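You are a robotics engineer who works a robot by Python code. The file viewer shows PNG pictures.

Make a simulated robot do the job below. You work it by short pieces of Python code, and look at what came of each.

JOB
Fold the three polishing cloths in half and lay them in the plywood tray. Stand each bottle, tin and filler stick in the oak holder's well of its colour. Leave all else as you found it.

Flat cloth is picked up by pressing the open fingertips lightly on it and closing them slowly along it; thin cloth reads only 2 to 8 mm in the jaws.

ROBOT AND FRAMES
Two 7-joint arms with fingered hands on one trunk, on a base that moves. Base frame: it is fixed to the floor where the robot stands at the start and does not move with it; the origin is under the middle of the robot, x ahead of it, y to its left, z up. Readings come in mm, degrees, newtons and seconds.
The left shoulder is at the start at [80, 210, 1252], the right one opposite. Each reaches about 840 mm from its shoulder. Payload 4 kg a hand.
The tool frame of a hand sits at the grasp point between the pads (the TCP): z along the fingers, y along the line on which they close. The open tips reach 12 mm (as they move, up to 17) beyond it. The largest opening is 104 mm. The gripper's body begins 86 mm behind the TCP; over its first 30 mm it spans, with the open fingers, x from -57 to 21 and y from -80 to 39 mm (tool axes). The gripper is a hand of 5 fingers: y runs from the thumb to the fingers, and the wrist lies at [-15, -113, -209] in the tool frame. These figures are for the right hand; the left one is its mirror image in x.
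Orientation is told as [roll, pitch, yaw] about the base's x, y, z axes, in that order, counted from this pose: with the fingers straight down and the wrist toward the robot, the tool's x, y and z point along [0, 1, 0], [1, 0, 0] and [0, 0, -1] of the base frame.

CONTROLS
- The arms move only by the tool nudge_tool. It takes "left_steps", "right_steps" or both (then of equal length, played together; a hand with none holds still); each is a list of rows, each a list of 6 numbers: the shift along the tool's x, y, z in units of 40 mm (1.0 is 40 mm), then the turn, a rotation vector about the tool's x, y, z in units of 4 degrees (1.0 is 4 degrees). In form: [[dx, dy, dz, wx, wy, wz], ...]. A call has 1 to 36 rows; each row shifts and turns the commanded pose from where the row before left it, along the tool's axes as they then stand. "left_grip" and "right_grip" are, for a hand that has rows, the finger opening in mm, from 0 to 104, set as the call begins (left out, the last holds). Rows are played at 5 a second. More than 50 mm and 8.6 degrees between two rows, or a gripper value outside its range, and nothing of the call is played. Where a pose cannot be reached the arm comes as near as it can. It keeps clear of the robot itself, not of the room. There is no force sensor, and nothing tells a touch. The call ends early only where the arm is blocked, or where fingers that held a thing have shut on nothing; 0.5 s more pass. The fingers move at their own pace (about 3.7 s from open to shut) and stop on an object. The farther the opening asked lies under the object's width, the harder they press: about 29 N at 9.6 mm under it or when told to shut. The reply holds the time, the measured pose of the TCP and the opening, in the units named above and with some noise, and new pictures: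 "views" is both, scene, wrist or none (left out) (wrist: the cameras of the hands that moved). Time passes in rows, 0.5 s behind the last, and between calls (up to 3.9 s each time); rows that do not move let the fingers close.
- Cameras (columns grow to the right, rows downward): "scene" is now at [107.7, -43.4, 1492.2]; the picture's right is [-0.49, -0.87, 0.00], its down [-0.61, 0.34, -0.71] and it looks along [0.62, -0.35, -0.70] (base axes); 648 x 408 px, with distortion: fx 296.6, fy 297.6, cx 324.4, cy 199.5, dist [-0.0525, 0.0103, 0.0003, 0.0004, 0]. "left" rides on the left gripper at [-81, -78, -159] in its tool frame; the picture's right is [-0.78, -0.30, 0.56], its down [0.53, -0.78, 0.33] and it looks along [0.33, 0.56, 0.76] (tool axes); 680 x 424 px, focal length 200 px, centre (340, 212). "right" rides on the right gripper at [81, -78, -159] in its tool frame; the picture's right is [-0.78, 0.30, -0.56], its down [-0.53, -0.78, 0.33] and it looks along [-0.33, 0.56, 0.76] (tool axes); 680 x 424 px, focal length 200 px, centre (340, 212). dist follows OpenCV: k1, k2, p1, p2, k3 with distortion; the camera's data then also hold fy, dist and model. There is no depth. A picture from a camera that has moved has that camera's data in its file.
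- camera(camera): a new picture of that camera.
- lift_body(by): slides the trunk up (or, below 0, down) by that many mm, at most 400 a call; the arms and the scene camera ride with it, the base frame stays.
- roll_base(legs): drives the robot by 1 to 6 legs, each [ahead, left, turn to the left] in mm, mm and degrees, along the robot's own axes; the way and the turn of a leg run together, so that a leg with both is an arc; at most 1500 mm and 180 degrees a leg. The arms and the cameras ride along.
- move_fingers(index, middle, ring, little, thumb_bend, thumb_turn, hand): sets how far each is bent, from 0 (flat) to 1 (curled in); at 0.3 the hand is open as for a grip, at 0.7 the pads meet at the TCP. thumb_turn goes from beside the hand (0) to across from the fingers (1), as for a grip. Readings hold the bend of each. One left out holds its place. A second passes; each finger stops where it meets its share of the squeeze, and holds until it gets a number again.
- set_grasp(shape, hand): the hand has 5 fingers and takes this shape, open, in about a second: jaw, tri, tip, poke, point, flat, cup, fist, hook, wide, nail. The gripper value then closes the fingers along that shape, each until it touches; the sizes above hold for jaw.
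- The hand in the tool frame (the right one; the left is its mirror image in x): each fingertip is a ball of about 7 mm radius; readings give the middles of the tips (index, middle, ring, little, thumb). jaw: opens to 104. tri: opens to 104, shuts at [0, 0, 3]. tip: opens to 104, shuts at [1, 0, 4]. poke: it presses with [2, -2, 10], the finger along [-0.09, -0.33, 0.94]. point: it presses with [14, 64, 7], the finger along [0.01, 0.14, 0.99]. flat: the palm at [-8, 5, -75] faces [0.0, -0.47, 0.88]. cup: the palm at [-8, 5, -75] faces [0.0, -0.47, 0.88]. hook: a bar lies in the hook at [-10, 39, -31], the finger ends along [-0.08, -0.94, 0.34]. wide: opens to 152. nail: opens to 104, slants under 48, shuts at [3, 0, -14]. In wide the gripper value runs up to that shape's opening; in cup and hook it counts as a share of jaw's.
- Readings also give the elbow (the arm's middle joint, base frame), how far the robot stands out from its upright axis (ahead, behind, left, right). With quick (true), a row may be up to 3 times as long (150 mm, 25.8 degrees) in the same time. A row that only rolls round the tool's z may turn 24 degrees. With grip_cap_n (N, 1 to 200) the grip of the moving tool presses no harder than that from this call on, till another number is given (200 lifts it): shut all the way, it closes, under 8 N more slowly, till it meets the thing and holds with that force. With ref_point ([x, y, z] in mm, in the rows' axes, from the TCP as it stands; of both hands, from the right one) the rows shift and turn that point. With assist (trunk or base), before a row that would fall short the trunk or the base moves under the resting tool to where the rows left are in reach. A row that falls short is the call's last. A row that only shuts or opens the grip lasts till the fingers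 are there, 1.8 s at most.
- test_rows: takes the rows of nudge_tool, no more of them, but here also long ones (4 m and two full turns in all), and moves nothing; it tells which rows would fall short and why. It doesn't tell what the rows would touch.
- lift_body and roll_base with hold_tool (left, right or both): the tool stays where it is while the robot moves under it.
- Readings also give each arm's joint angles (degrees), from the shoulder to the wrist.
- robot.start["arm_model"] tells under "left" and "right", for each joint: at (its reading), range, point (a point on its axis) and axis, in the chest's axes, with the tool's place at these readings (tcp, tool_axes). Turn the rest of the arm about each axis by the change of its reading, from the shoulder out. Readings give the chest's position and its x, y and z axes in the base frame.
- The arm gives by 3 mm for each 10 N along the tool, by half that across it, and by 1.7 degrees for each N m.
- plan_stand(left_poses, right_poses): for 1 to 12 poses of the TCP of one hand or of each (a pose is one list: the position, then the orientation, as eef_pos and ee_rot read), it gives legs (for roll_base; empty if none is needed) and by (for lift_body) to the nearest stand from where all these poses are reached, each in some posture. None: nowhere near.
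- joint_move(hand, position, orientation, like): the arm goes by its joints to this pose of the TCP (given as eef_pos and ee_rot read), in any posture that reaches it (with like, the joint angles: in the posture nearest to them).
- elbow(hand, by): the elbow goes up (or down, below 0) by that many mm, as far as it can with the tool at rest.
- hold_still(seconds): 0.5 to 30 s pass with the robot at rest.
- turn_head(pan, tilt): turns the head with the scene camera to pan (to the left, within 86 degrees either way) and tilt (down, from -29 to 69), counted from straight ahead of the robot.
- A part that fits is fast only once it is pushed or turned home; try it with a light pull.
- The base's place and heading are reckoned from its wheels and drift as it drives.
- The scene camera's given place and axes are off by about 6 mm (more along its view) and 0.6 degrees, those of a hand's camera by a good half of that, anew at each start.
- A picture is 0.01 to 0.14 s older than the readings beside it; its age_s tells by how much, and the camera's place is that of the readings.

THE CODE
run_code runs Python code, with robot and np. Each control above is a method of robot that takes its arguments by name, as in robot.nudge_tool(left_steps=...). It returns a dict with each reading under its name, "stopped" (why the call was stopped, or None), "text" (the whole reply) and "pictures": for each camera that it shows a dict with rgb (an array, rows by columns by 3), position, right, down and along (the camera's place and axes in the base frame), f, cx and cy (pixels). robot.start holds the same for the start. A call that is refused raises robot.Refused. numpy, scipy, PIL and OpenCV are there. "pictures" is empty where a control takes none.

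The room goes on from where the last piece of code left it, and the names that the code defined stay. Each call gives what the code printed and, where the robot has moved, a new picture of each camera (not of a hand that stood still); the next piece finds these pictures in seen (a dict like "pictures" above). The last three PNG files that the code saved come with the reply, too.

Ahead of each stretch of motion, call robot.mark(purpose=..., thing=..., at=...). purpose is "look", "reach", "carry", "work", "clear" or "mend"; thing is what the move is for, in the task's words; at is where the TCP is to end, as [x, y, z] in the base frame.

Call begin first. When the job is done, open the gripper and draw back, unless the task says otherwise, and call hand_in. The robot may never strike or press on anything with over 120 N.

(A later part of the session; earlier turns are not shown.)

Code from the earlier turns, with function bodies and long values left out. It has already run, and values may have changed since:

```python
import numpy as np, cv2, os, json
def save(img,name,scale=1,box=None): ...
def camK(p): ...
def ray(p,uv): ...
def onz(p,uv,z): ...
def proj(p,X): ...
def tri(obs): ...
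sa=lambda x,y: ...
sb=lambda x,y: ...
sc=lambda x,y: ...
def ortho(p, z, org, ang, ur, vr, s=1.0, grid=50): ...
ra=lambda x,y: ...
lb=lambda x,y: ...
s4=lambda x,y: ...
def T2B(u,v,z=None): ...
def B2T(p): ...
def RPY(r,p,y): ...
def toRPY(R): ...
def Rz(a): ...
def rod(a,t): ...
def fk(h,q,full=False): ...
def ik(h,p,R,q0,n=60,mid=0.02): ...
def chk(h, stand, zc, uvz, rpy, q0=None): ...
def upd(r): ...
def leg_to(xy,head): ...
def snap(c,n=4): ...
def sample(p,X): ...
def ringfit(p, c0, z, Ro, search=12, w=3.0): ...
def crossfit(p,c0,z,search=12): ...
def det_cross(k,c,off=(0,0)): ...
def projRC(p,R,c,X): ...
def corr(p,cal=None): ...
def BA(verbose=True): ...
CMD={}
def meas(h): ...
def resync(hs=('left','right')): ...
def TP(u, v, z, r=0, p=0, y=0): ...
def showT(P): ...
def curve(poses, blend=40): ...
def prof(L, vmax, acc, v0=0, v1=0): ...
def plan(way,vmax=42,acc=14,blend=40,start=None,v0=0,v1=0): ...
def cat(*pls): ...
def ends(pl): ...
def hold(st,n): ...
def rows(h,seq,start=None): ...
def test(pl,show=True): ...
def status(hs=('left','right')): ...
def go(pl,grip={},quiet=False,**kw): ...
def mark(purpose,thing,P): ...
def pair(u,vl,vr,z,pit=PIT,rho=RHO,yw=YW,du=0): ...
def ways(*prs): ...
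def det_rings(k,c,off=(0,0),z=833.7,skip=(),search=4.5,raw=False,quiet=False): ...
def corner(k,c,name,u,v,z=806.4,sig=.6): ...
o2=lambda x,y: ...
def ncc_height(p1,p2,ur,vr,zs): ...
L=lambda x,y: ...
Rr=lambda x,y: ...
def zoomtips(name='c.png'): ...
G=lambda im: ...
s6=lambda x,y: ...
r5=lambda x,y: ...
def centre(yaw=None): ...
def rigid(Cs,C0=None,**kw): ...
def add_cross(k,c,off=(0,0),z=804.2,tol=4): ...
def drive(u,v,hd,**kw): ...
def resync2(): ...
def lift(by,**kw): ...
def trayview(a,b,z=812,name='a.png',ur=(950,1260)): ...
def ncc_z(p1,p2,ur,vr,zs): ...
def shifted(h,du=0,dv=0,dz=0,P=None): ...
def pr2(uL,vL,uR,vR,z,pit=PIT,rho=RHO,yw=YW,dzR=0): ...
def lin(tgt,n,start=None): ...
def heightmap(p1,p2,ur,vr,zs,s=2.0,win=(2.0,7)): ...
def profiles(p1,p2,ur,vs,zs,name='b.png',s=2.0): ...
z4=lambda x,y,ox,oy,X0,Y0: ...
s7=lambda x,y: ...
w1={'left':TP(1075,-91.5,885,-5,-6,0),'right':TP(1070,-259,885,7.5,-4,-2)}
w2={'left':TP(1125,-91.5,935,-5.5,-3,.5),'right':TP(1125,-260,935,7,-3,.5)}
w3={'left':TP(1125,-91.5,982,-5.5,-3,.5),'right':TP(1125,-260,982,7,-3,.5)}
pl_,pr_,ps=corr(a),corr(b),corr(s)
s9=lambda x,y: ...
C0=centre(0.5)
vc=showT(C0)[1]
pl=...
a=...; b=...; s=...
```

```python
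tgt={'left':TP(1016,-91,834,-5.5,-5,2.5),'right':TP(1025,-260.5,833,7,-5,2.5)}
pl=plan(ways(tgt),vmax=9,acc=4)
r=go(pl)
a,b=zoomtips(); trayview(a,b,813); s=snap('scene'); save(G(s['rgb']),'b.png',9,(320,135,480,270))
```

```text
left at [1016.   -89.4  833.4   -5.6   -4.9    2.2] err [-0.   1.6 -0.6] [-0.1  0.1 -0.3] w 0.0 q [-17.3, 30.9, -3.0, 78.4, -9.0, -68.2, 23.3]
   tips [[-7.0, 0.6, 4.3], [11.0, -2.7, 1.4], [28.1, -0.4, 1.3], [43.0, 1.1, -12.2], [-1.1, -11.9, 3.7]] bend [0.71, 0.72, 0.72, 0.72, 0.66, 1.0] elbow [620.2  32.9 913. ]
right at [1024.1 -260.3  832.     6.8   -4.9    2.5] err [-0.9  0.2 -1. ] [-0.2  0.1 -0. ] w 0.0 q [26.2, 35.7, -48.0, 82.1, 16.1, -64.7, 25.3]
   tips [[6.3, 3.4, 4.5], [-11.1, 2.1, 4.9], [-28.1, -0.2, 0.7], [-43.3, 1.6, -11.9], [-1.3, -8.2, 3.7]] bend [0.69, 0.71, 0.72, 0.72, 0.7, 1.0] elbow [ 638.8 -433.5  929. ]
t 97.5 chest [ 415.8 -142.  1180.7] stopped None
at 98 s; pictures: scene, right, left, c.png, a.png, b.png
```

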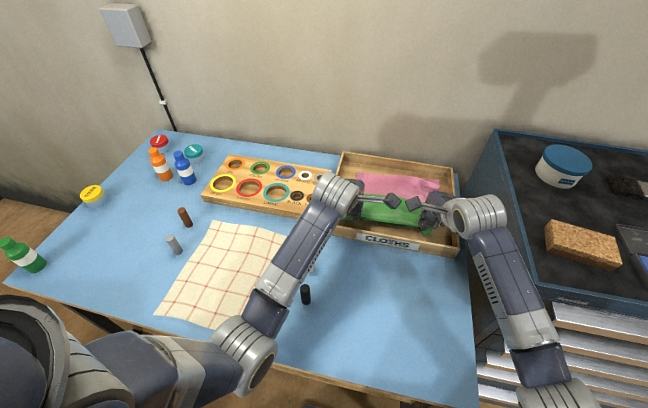

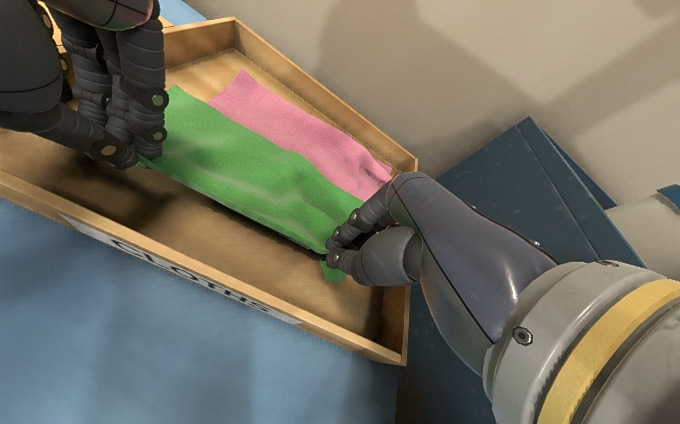

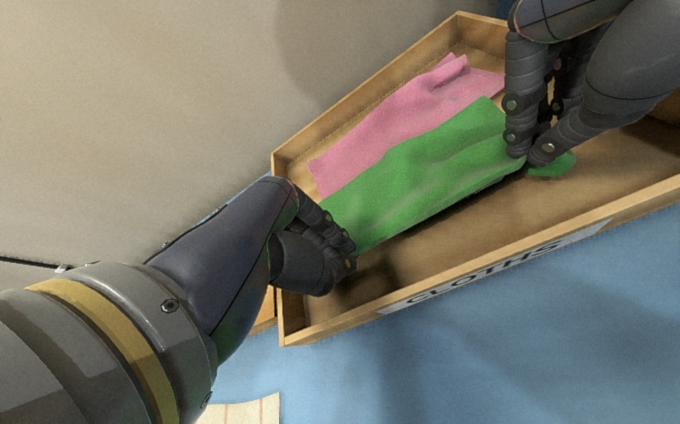

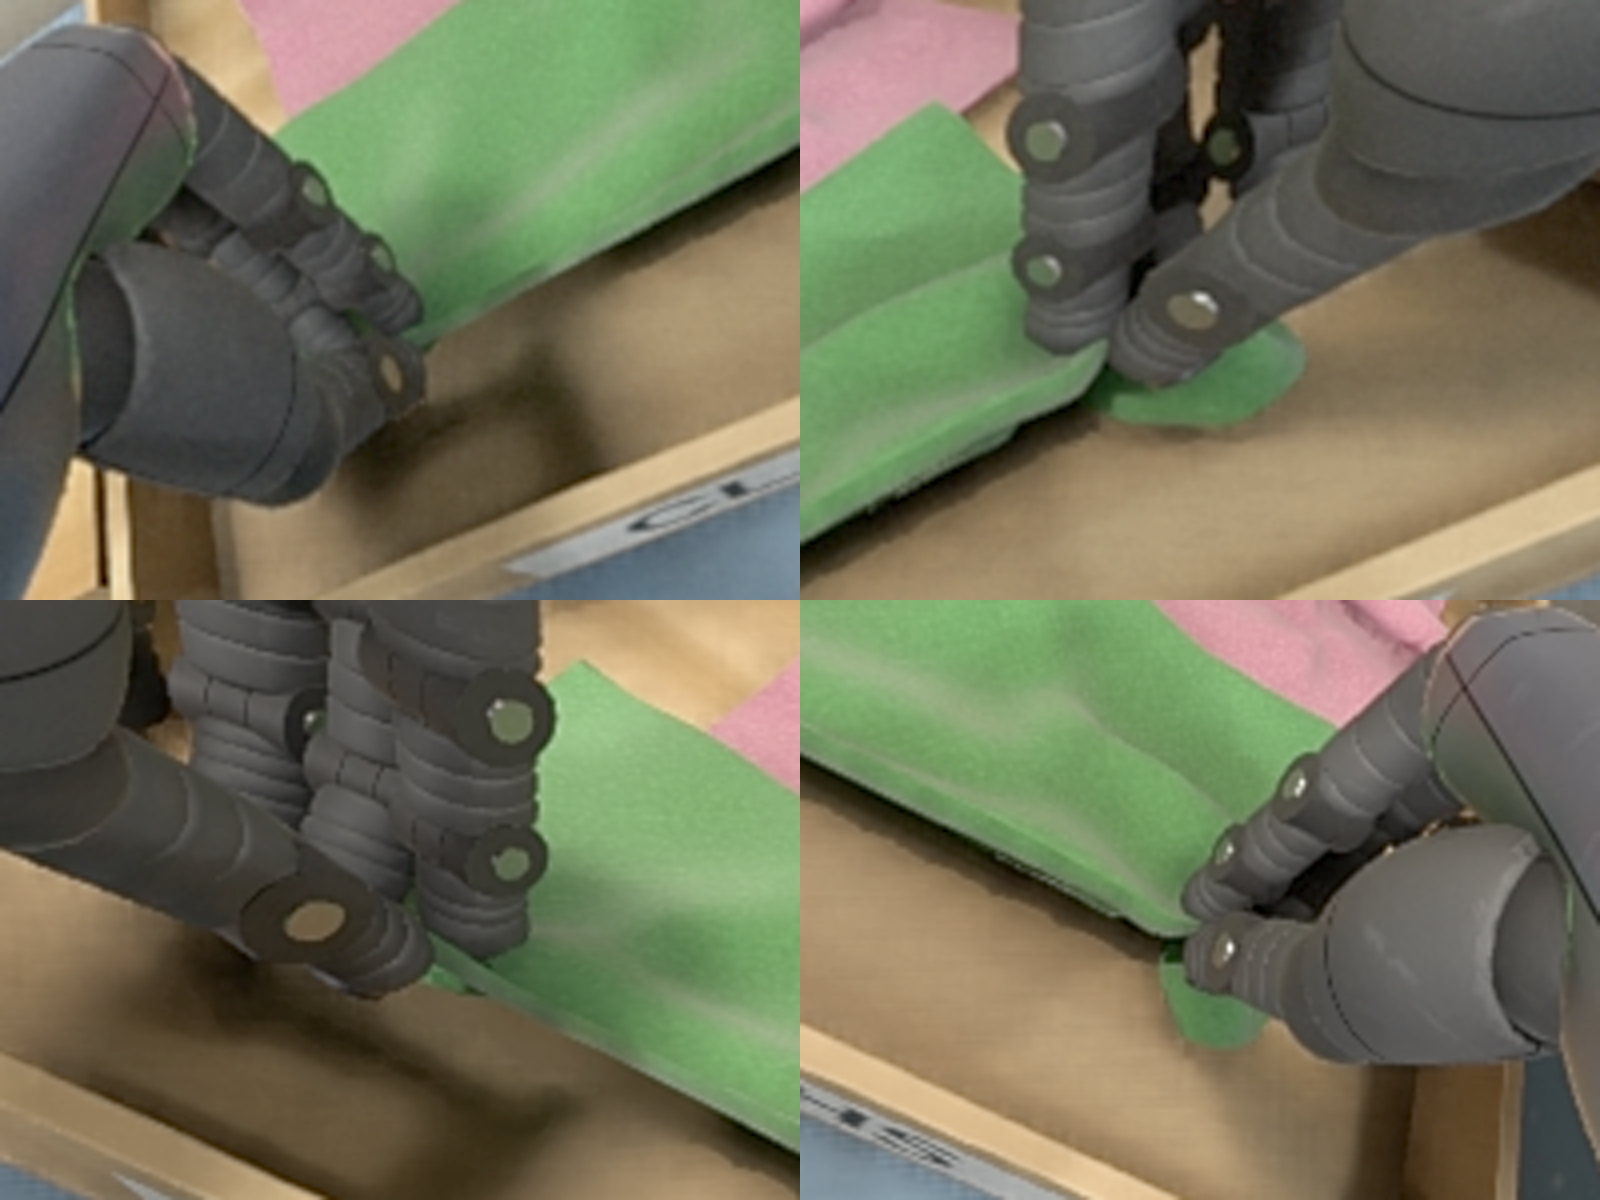

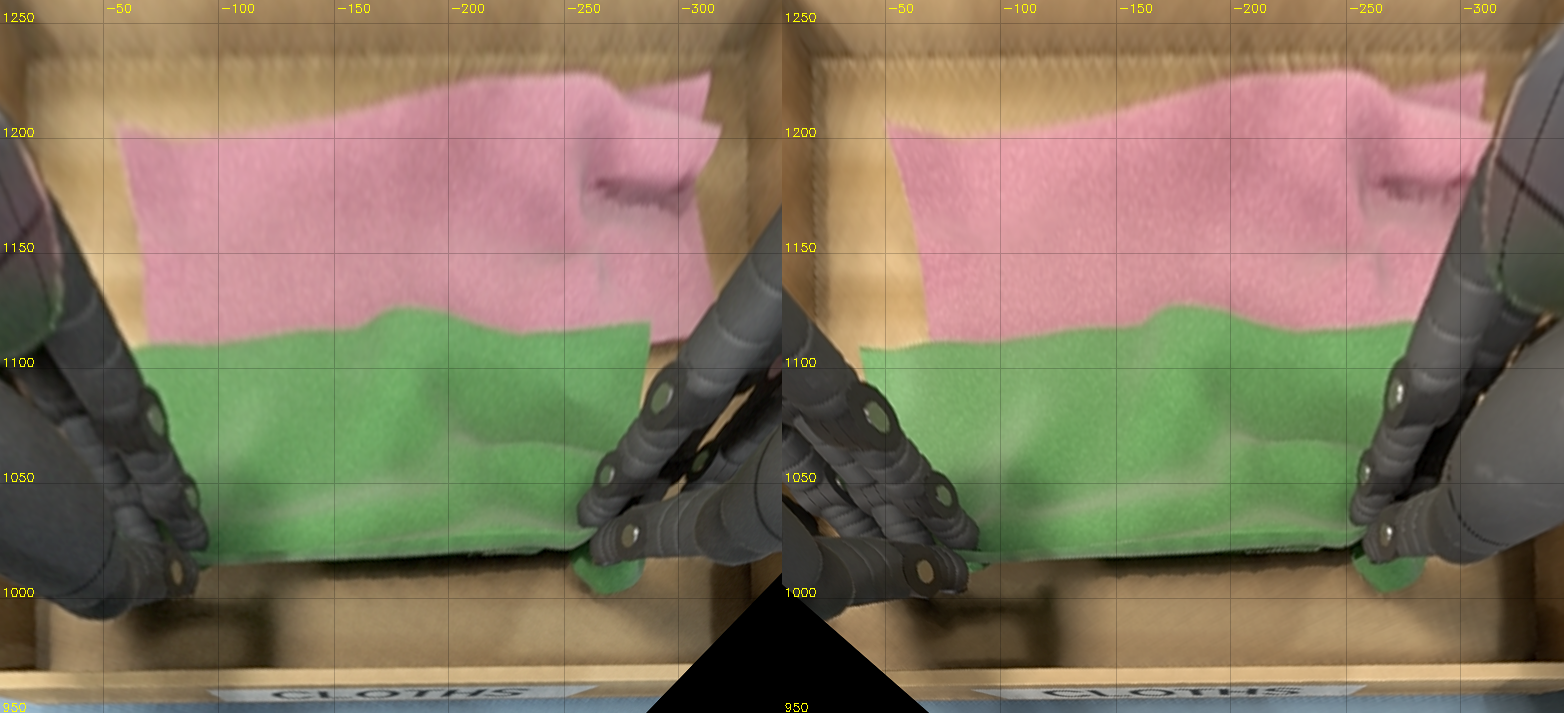

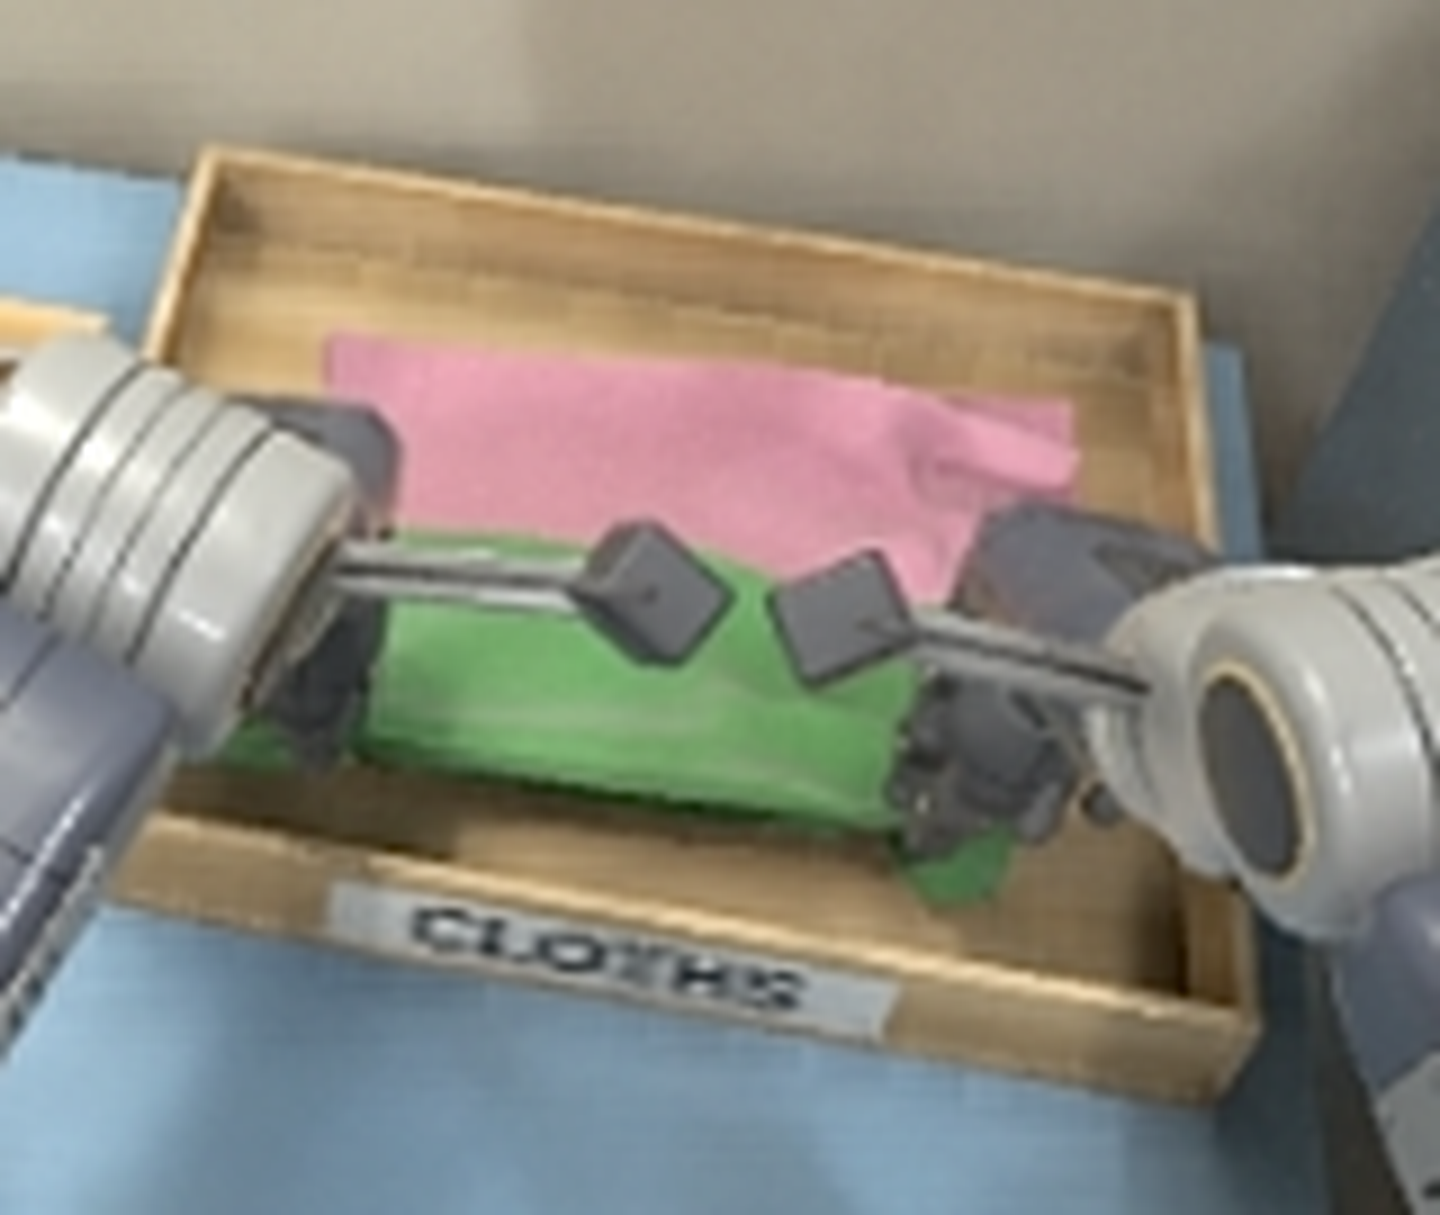

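```python
def arcw(th,L=96,z0=823,EL=1110,ER=1121,pit=-5):
    c,s_=np.cos(np.radians(th)),np.sin(np.radians(th))
    return {'left':TP(EL-L*c,-91,z0+L*s_,-5.5,pit,2.5),'right':TP(ER-L*c,-260.5,z0+L*s_,7,pit,2.5)}
pl=plan(ways(arcw(20,94),arcw(32,94),arcw(44,94)),vmax=14,acc=5,blend=10)
mark('mend','green polishing cloth',TP(1020,-176,830))
r=go(pl)
a,b=snap('left'),snap('right'); trayview(a,b,813); s=snap('scene'); save(G(s['rgb']),'b.png',9,(320,135,480,270))
```

```text
left at [1043.   -89.5  887.5   -5.6   -4.9    2.2] err [ 0.6  1.5 -0.8] [-0.1  0.1 -0.3] w 0.0 q [-16.6, 39.9, -2.5, 75.8, -7.8, -74.3, 21.1]
   tips [[-7.0, 0.6, 4.3], [11.0, -2.7, 1.4], [28.1, -0.4, 1.3], [43.0, 1.1, -12.2], [-1.1, -11.9, 3.7]] bend [0.71, 0.72, 0.72, 0.72, 0.66, 1.0] elbow [659.3  23.4 938. ]
right at [1052.4 -260.1  888.     6.8   -4.9    2.5] err [-1.   0.4 -0.3] [-0.2  0.1 -0. ] w 0.0 q [22.2, 45.2, -44.3, 79.3, 20.8, -70.5, 25.7]
   tips [[5.9, 3.8, 4.6], [-11.1, 2.1, 4.9], [-28.1, -0.2, 0.7], [-43.3, 1.6, -11.9], [-1.3, -8.2, 3.7]] bend [0.69, 0.71, 0.72, 0.72, 0.7, 1.0] elbow [ 680.7 -435.8  959. ]
t 99.5 chest [ 416.2 -142.1 1180.7] stopped None
at 100 s; pictures: scene, right, left, a.png, b.png
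```

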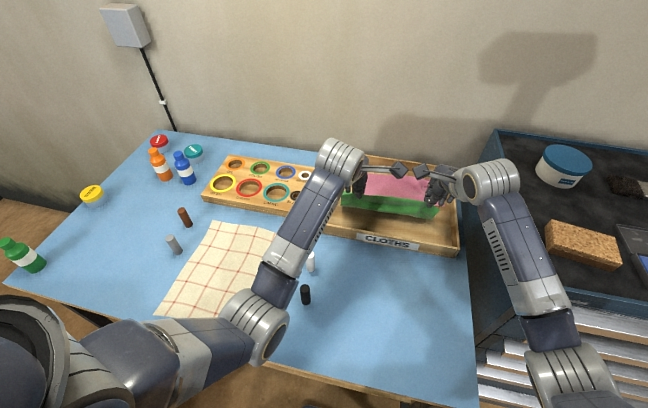

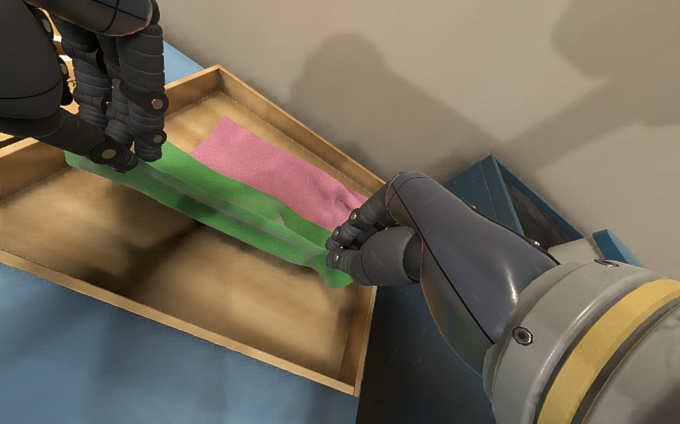

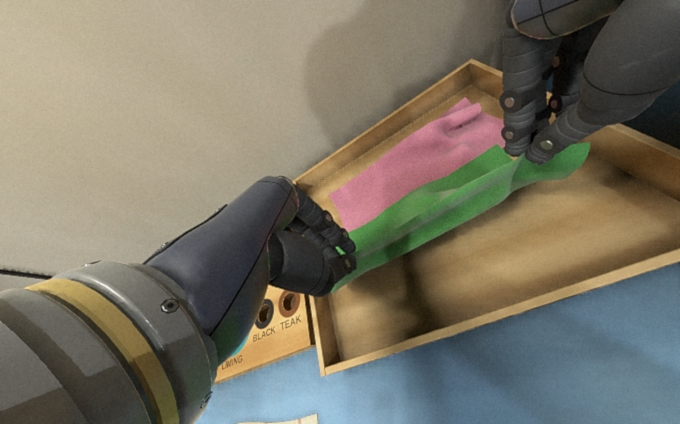

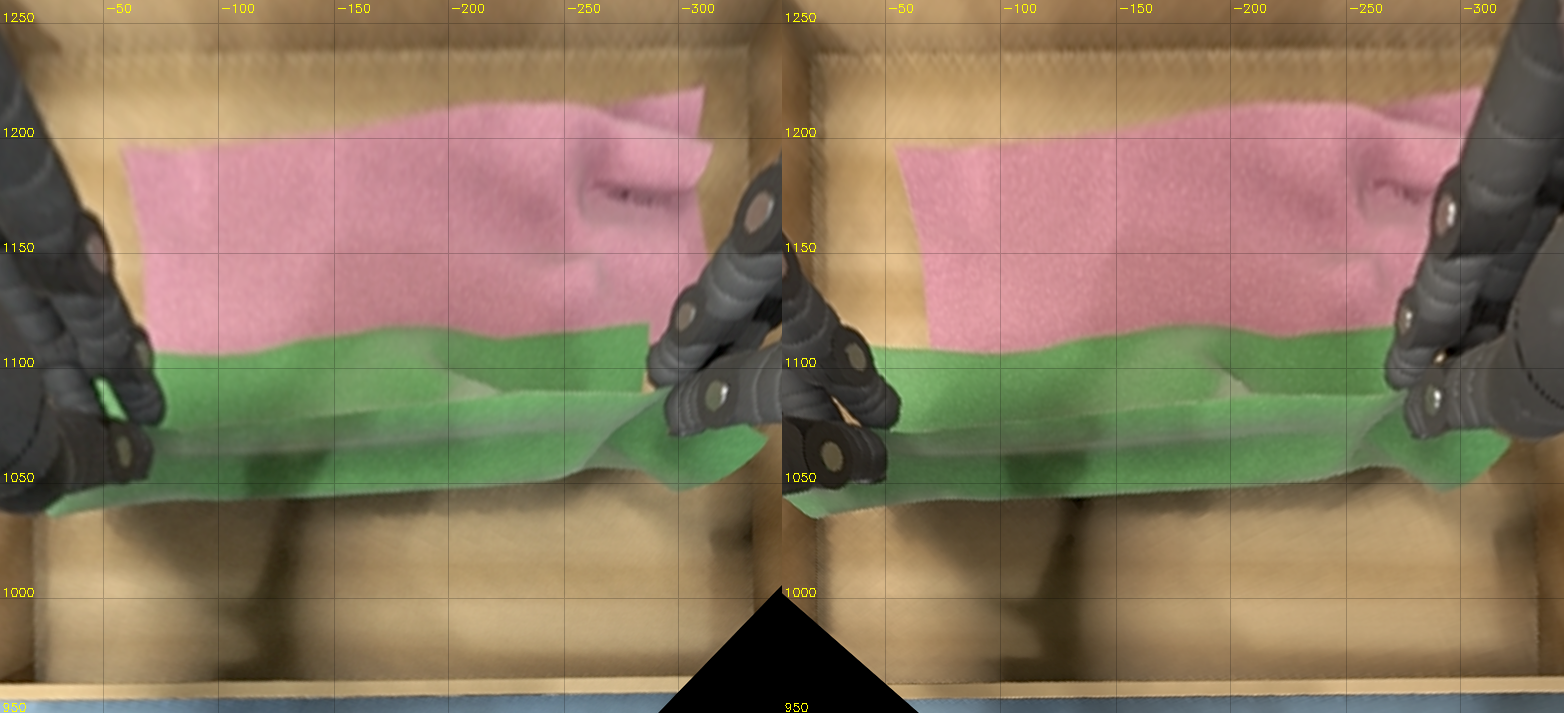

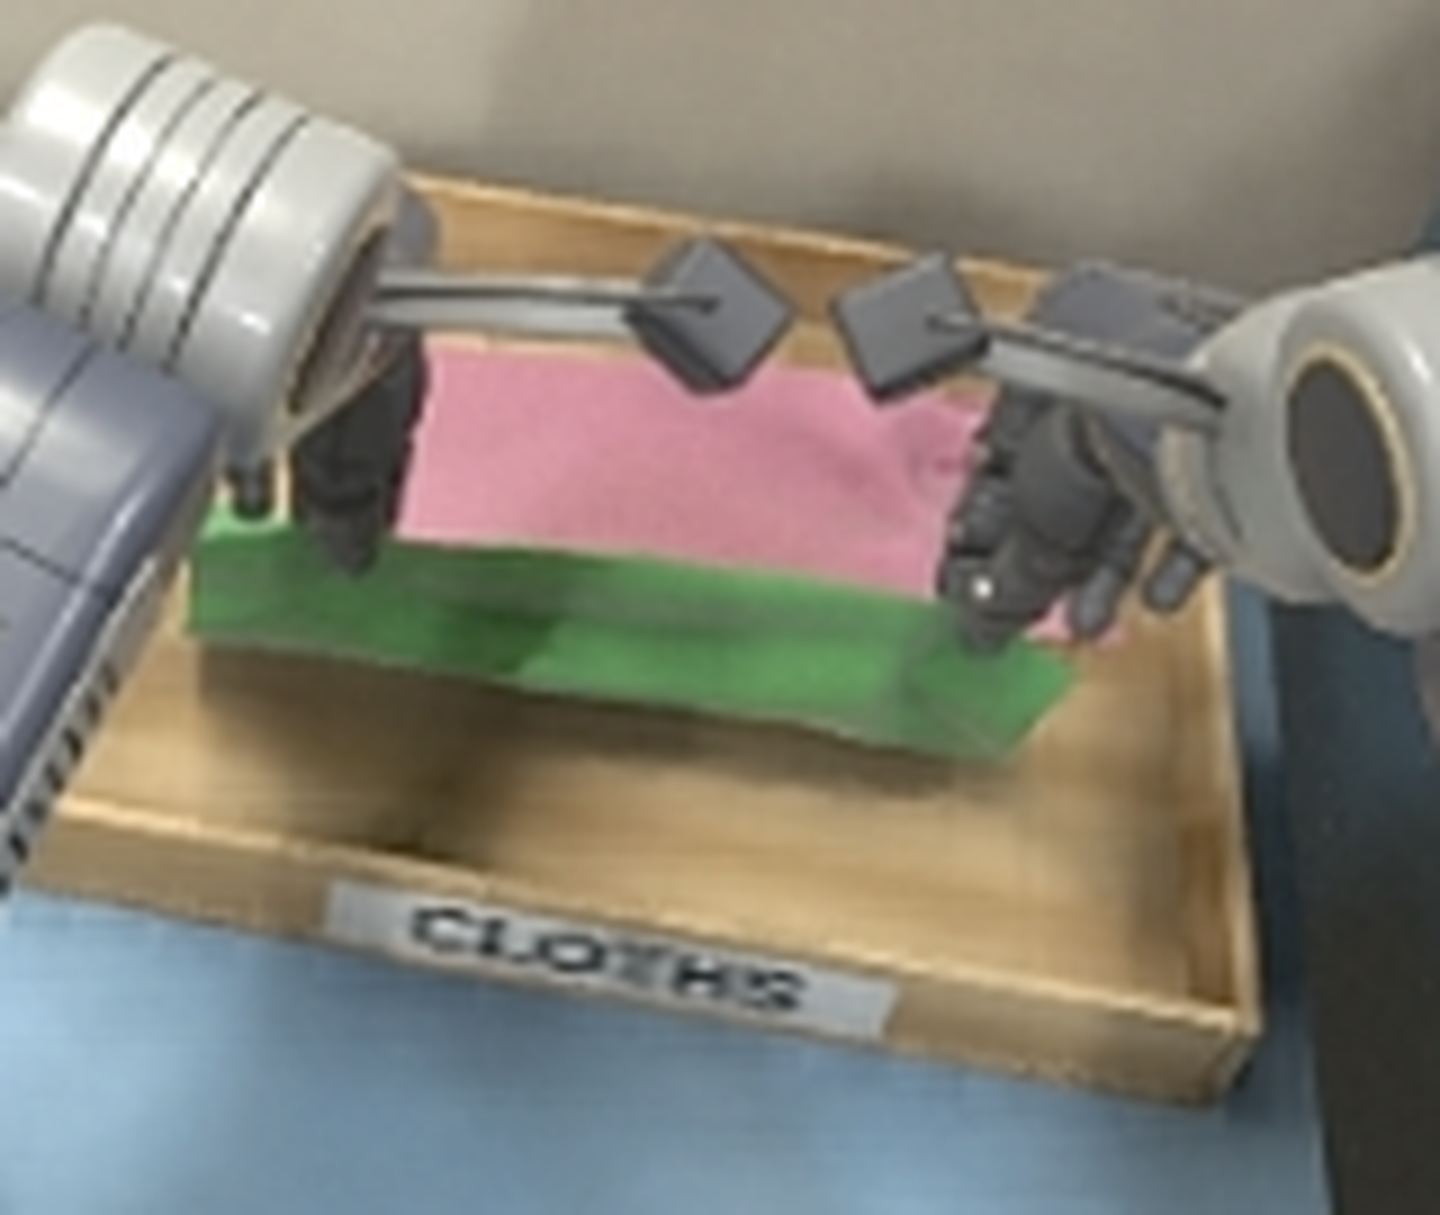

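```python
f=lambda u,z:{'left':TP(u,-91,z,-5.5,-4,2.5),'right':TP(u+9,-260.5,z,7,-4,2.5)}
pl=plan(ways(f(1016,877),f(1001,856),f(999,838)),vmax=9,acc=4,blend=12)
r=go(pl)
a,b=zoomtips(); trayview(a,b,813); s=snap('scene'); save(G(s['rgb']),'b.png',9,(320,135,480,270))
```

```text
left at [999.6 -89.5 837.6  -5.8  -3.8   2.3] err [ 0.6  1.5 -0.4] [-0.3  0.2 -0.2] w 0.0 q [-17.7, 29.3, -3.0, 82.2, -8.7, -71.4, 23.5]
   tips [[-7.0, 0.6, 4.3], [11.0, -2.7, 1.4], [28.1, -0.4, 1.3], [43.0, 1.1, -12.2], [-1.1, -11.9, 3.7]] bend [0.71, 0.72, 0.72, 0.72, 0.66, 1.0] elbow [613.1  34.1 909. ]
right at [1007.6 -260.5  837.7    6.7   -4.     2.5] err [-0.4 -0.  -0.3] [-0.3 -0.  -0. ] w 0.0 q [27.4, 34.2, -48.4, 86.1, 15.6, -68.2, 25.4]
   tips [[5.8, 4.3, 3.8], [-11.1, 2.1, 4.9], [-28.1, -0.2, 0.7], [-43.3, 1.6, -11.9], [-1.3, -8.2, 3.7]] bend [0.69, 0.71, 0.72, 0.72, 0.7, 1.0] elbow [ 631.1 -433.   925. ]
t 102.0 chest [ 415.7 -142.  1180.5] stopped None
at 102 s; pictures: scene, right, left, c.png, a.png, b.png
```

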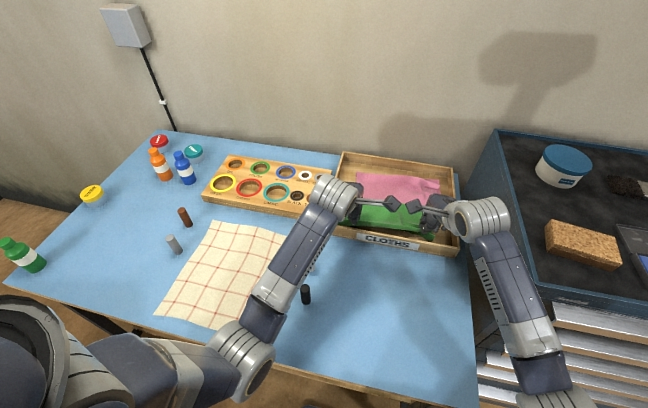

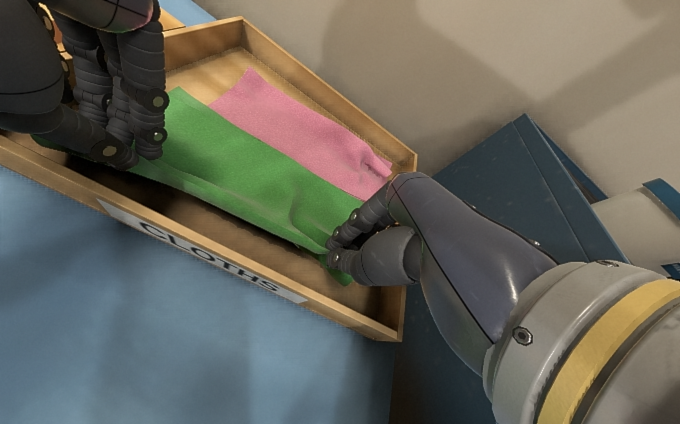

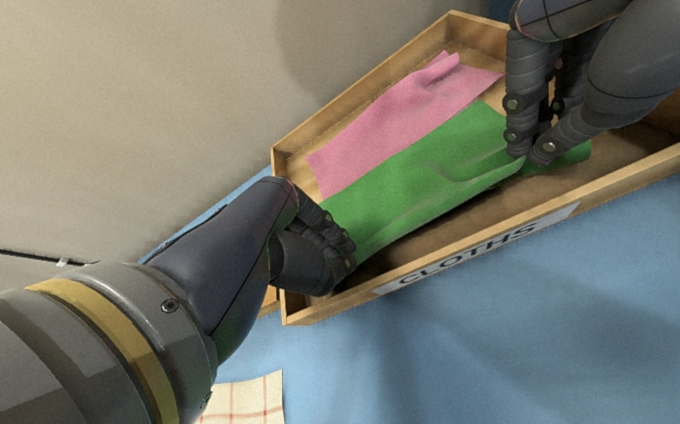

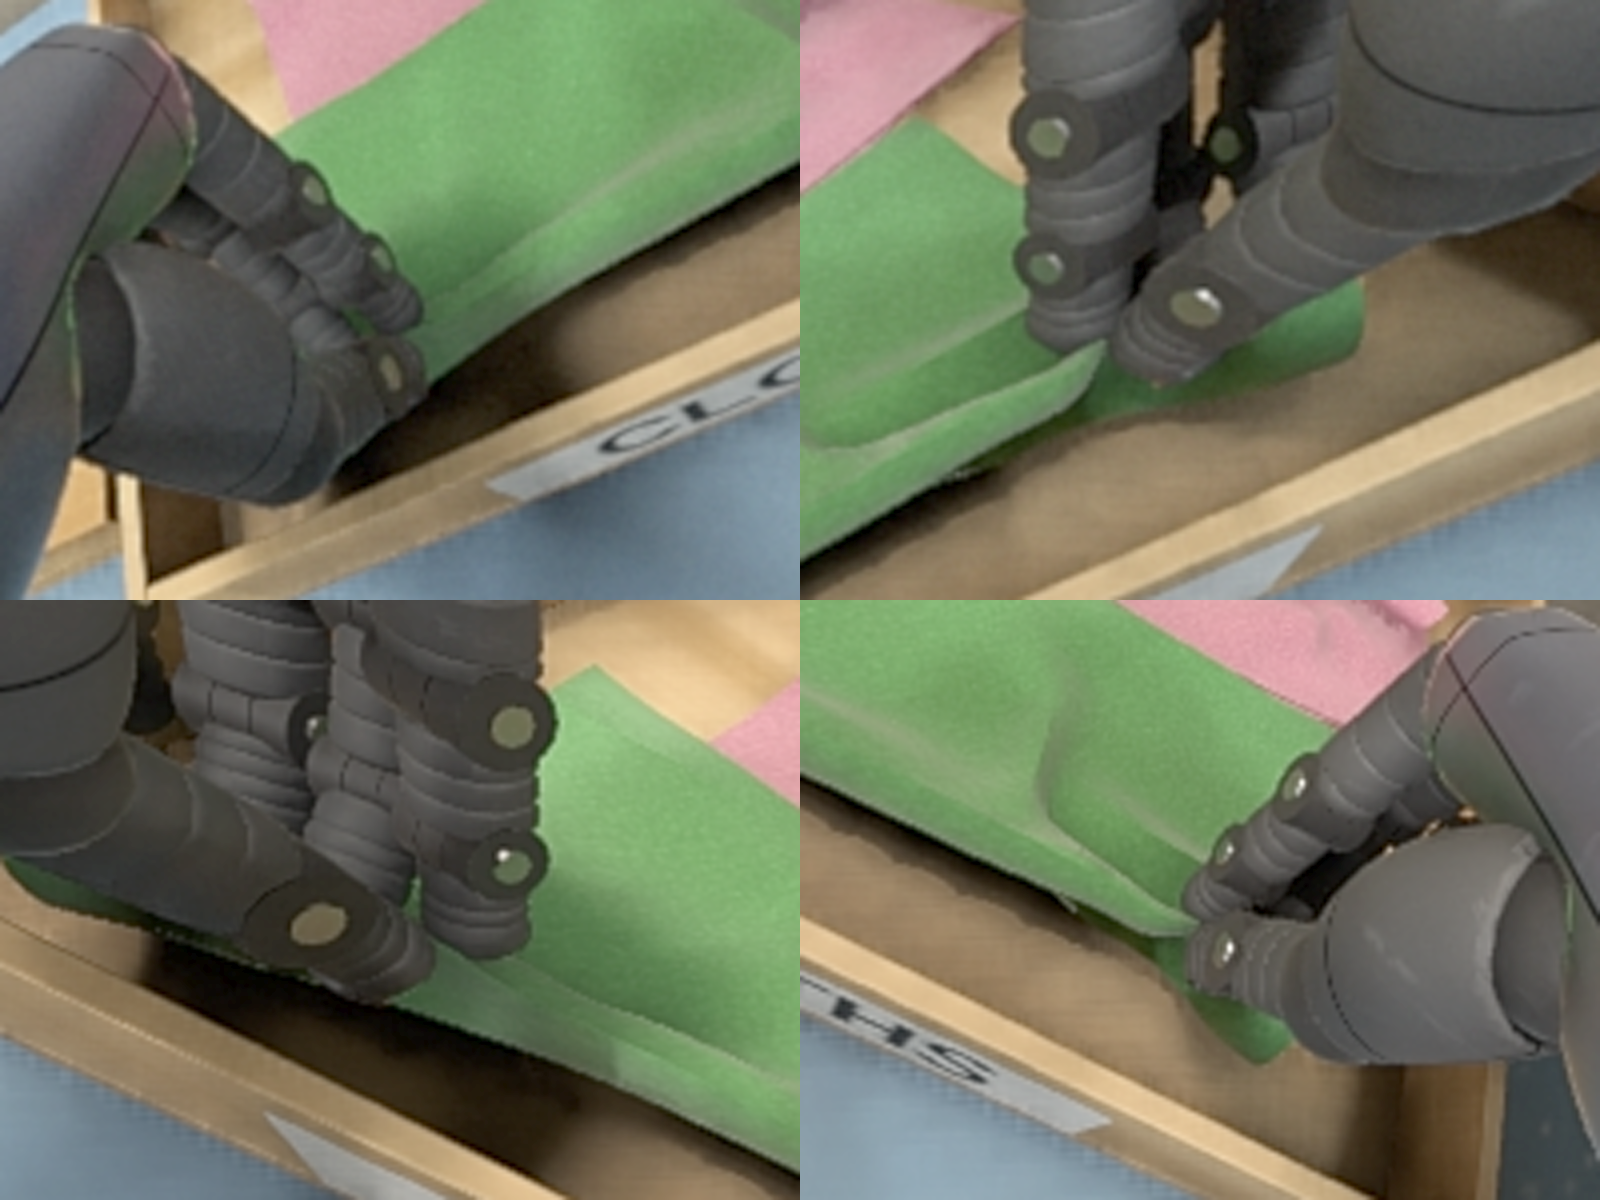

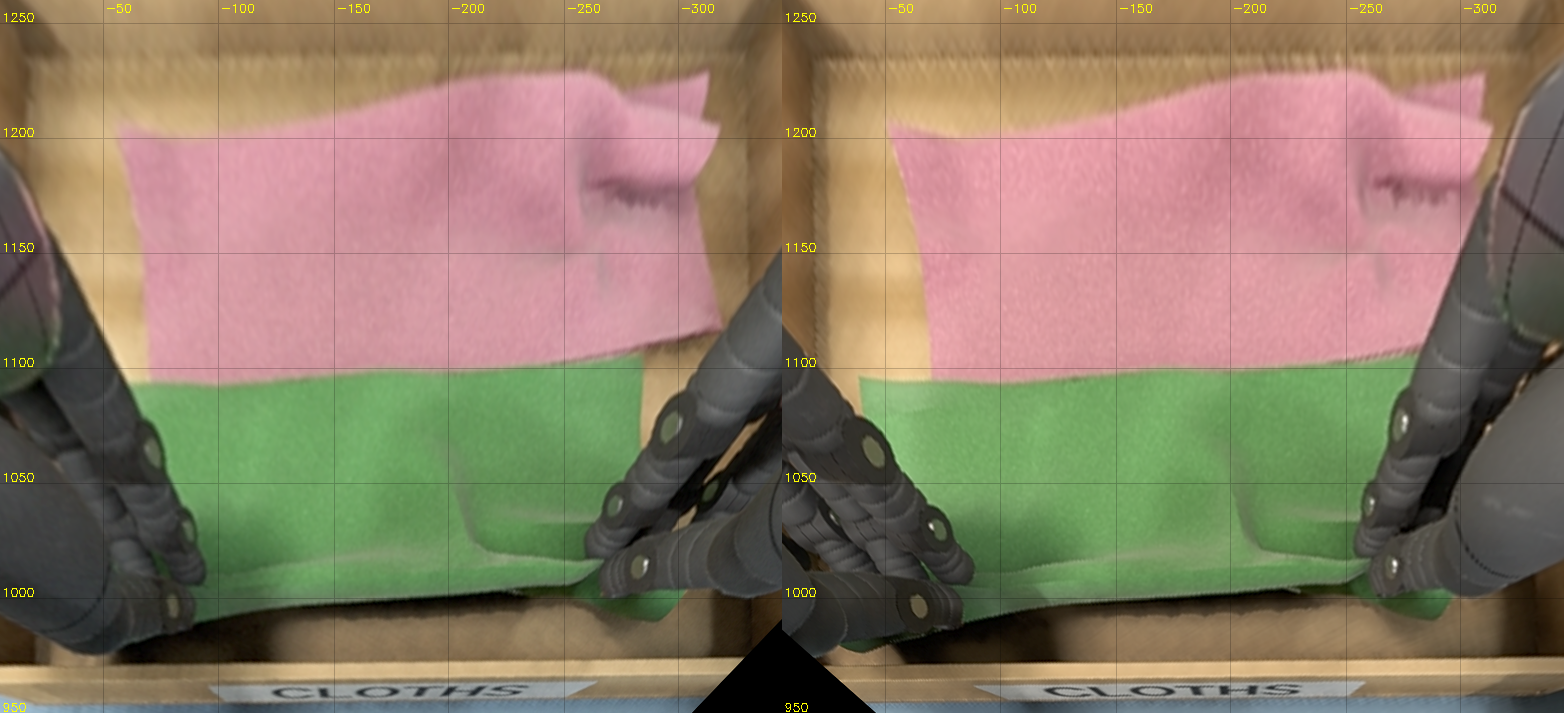

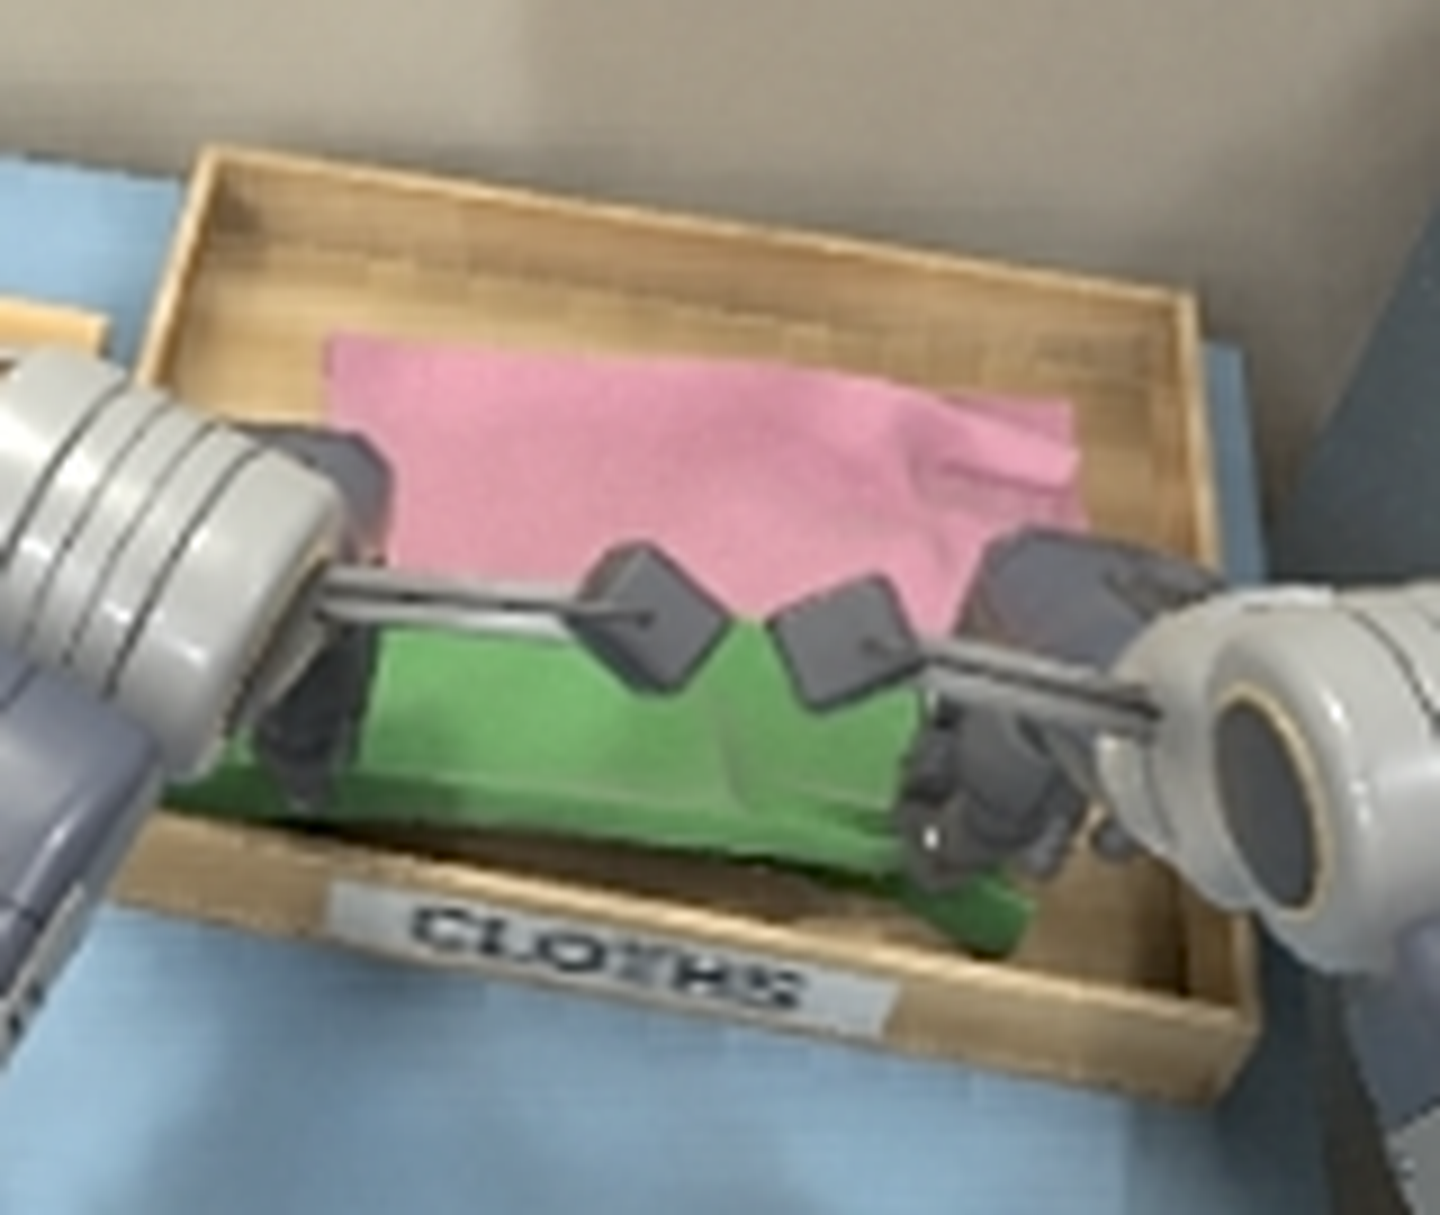

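```python
p0=hold(CMD,2)
w1={'left':TP(1001,-91,868,-5.5,-4,2.5),'right':TP(1009,-260.5,868,7,-4,2.5)}
w2={'left':TP(960,-70,915,-5.5,-3,1),'right':TP(960,-240,915,7,-3,1)}
pl=cat(p0,plan(ways(w1,w2),vmax=20,acc=5,blend=20))
mark('clear','green polishing cloth',TP(960,-155,915))
r=go(pl,{'left':20,'right':20})
a,b=snap('left',6),snap('right',6); trayview(a,b,813); s=snap('scene',6); save(G(s['rgb']),'b.png',9,(320,135,480,270))
save(G(b['rgb']),'c.png',5,(130,70,420,280))
```

```text
left at [960.4 -66.9 914.4  -5.6  -3.    1. ] err [ 0.4  3.1 -0.6] [-0.1 -0.  -0. ] w 20.4 q [-16.1, 31.0, -2.2, 97.5, -6.2, -88.6, 18.0]
   tips [[-5.6, 16.6, 4.9], [11.0, 16.5, 3.7], [28.1, 18.1, 0.7], [42.0, 18.7, -12.3], [0.1, -17.5, 2.9]] bend [0.62, 0.62, 0.62, 0.62, 0.62, 1.0] elbow [620.8  35.  914. ]
right at [ 958.6 -239.8  914.6    7.    -3.     1. ] err [-1.4  0.2 -0.4] [ 0.  0. -0.] w 22.4 q [25.6, 37.4, -48.0, 101.4, 15.5, -86.5, 33.1]
   tips [[6.0, 17.2, 3.7], [-11.6, 17.0, 4.1], [-27.8, 18.9, -0.3], [-42.0, 19.0, -11.9], [0.4, -18.2, 3.3]] bend [0.62, 0.62, 0.62, 0.62, 0.61, 1.0] elbow [ 646.6 -434.   935. ]
t 105.1 chest [ 415.4 -141.9 1181.1] stopped None
at 105 s; pictures: scene, right, left, a.png, b.png, c.png
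```

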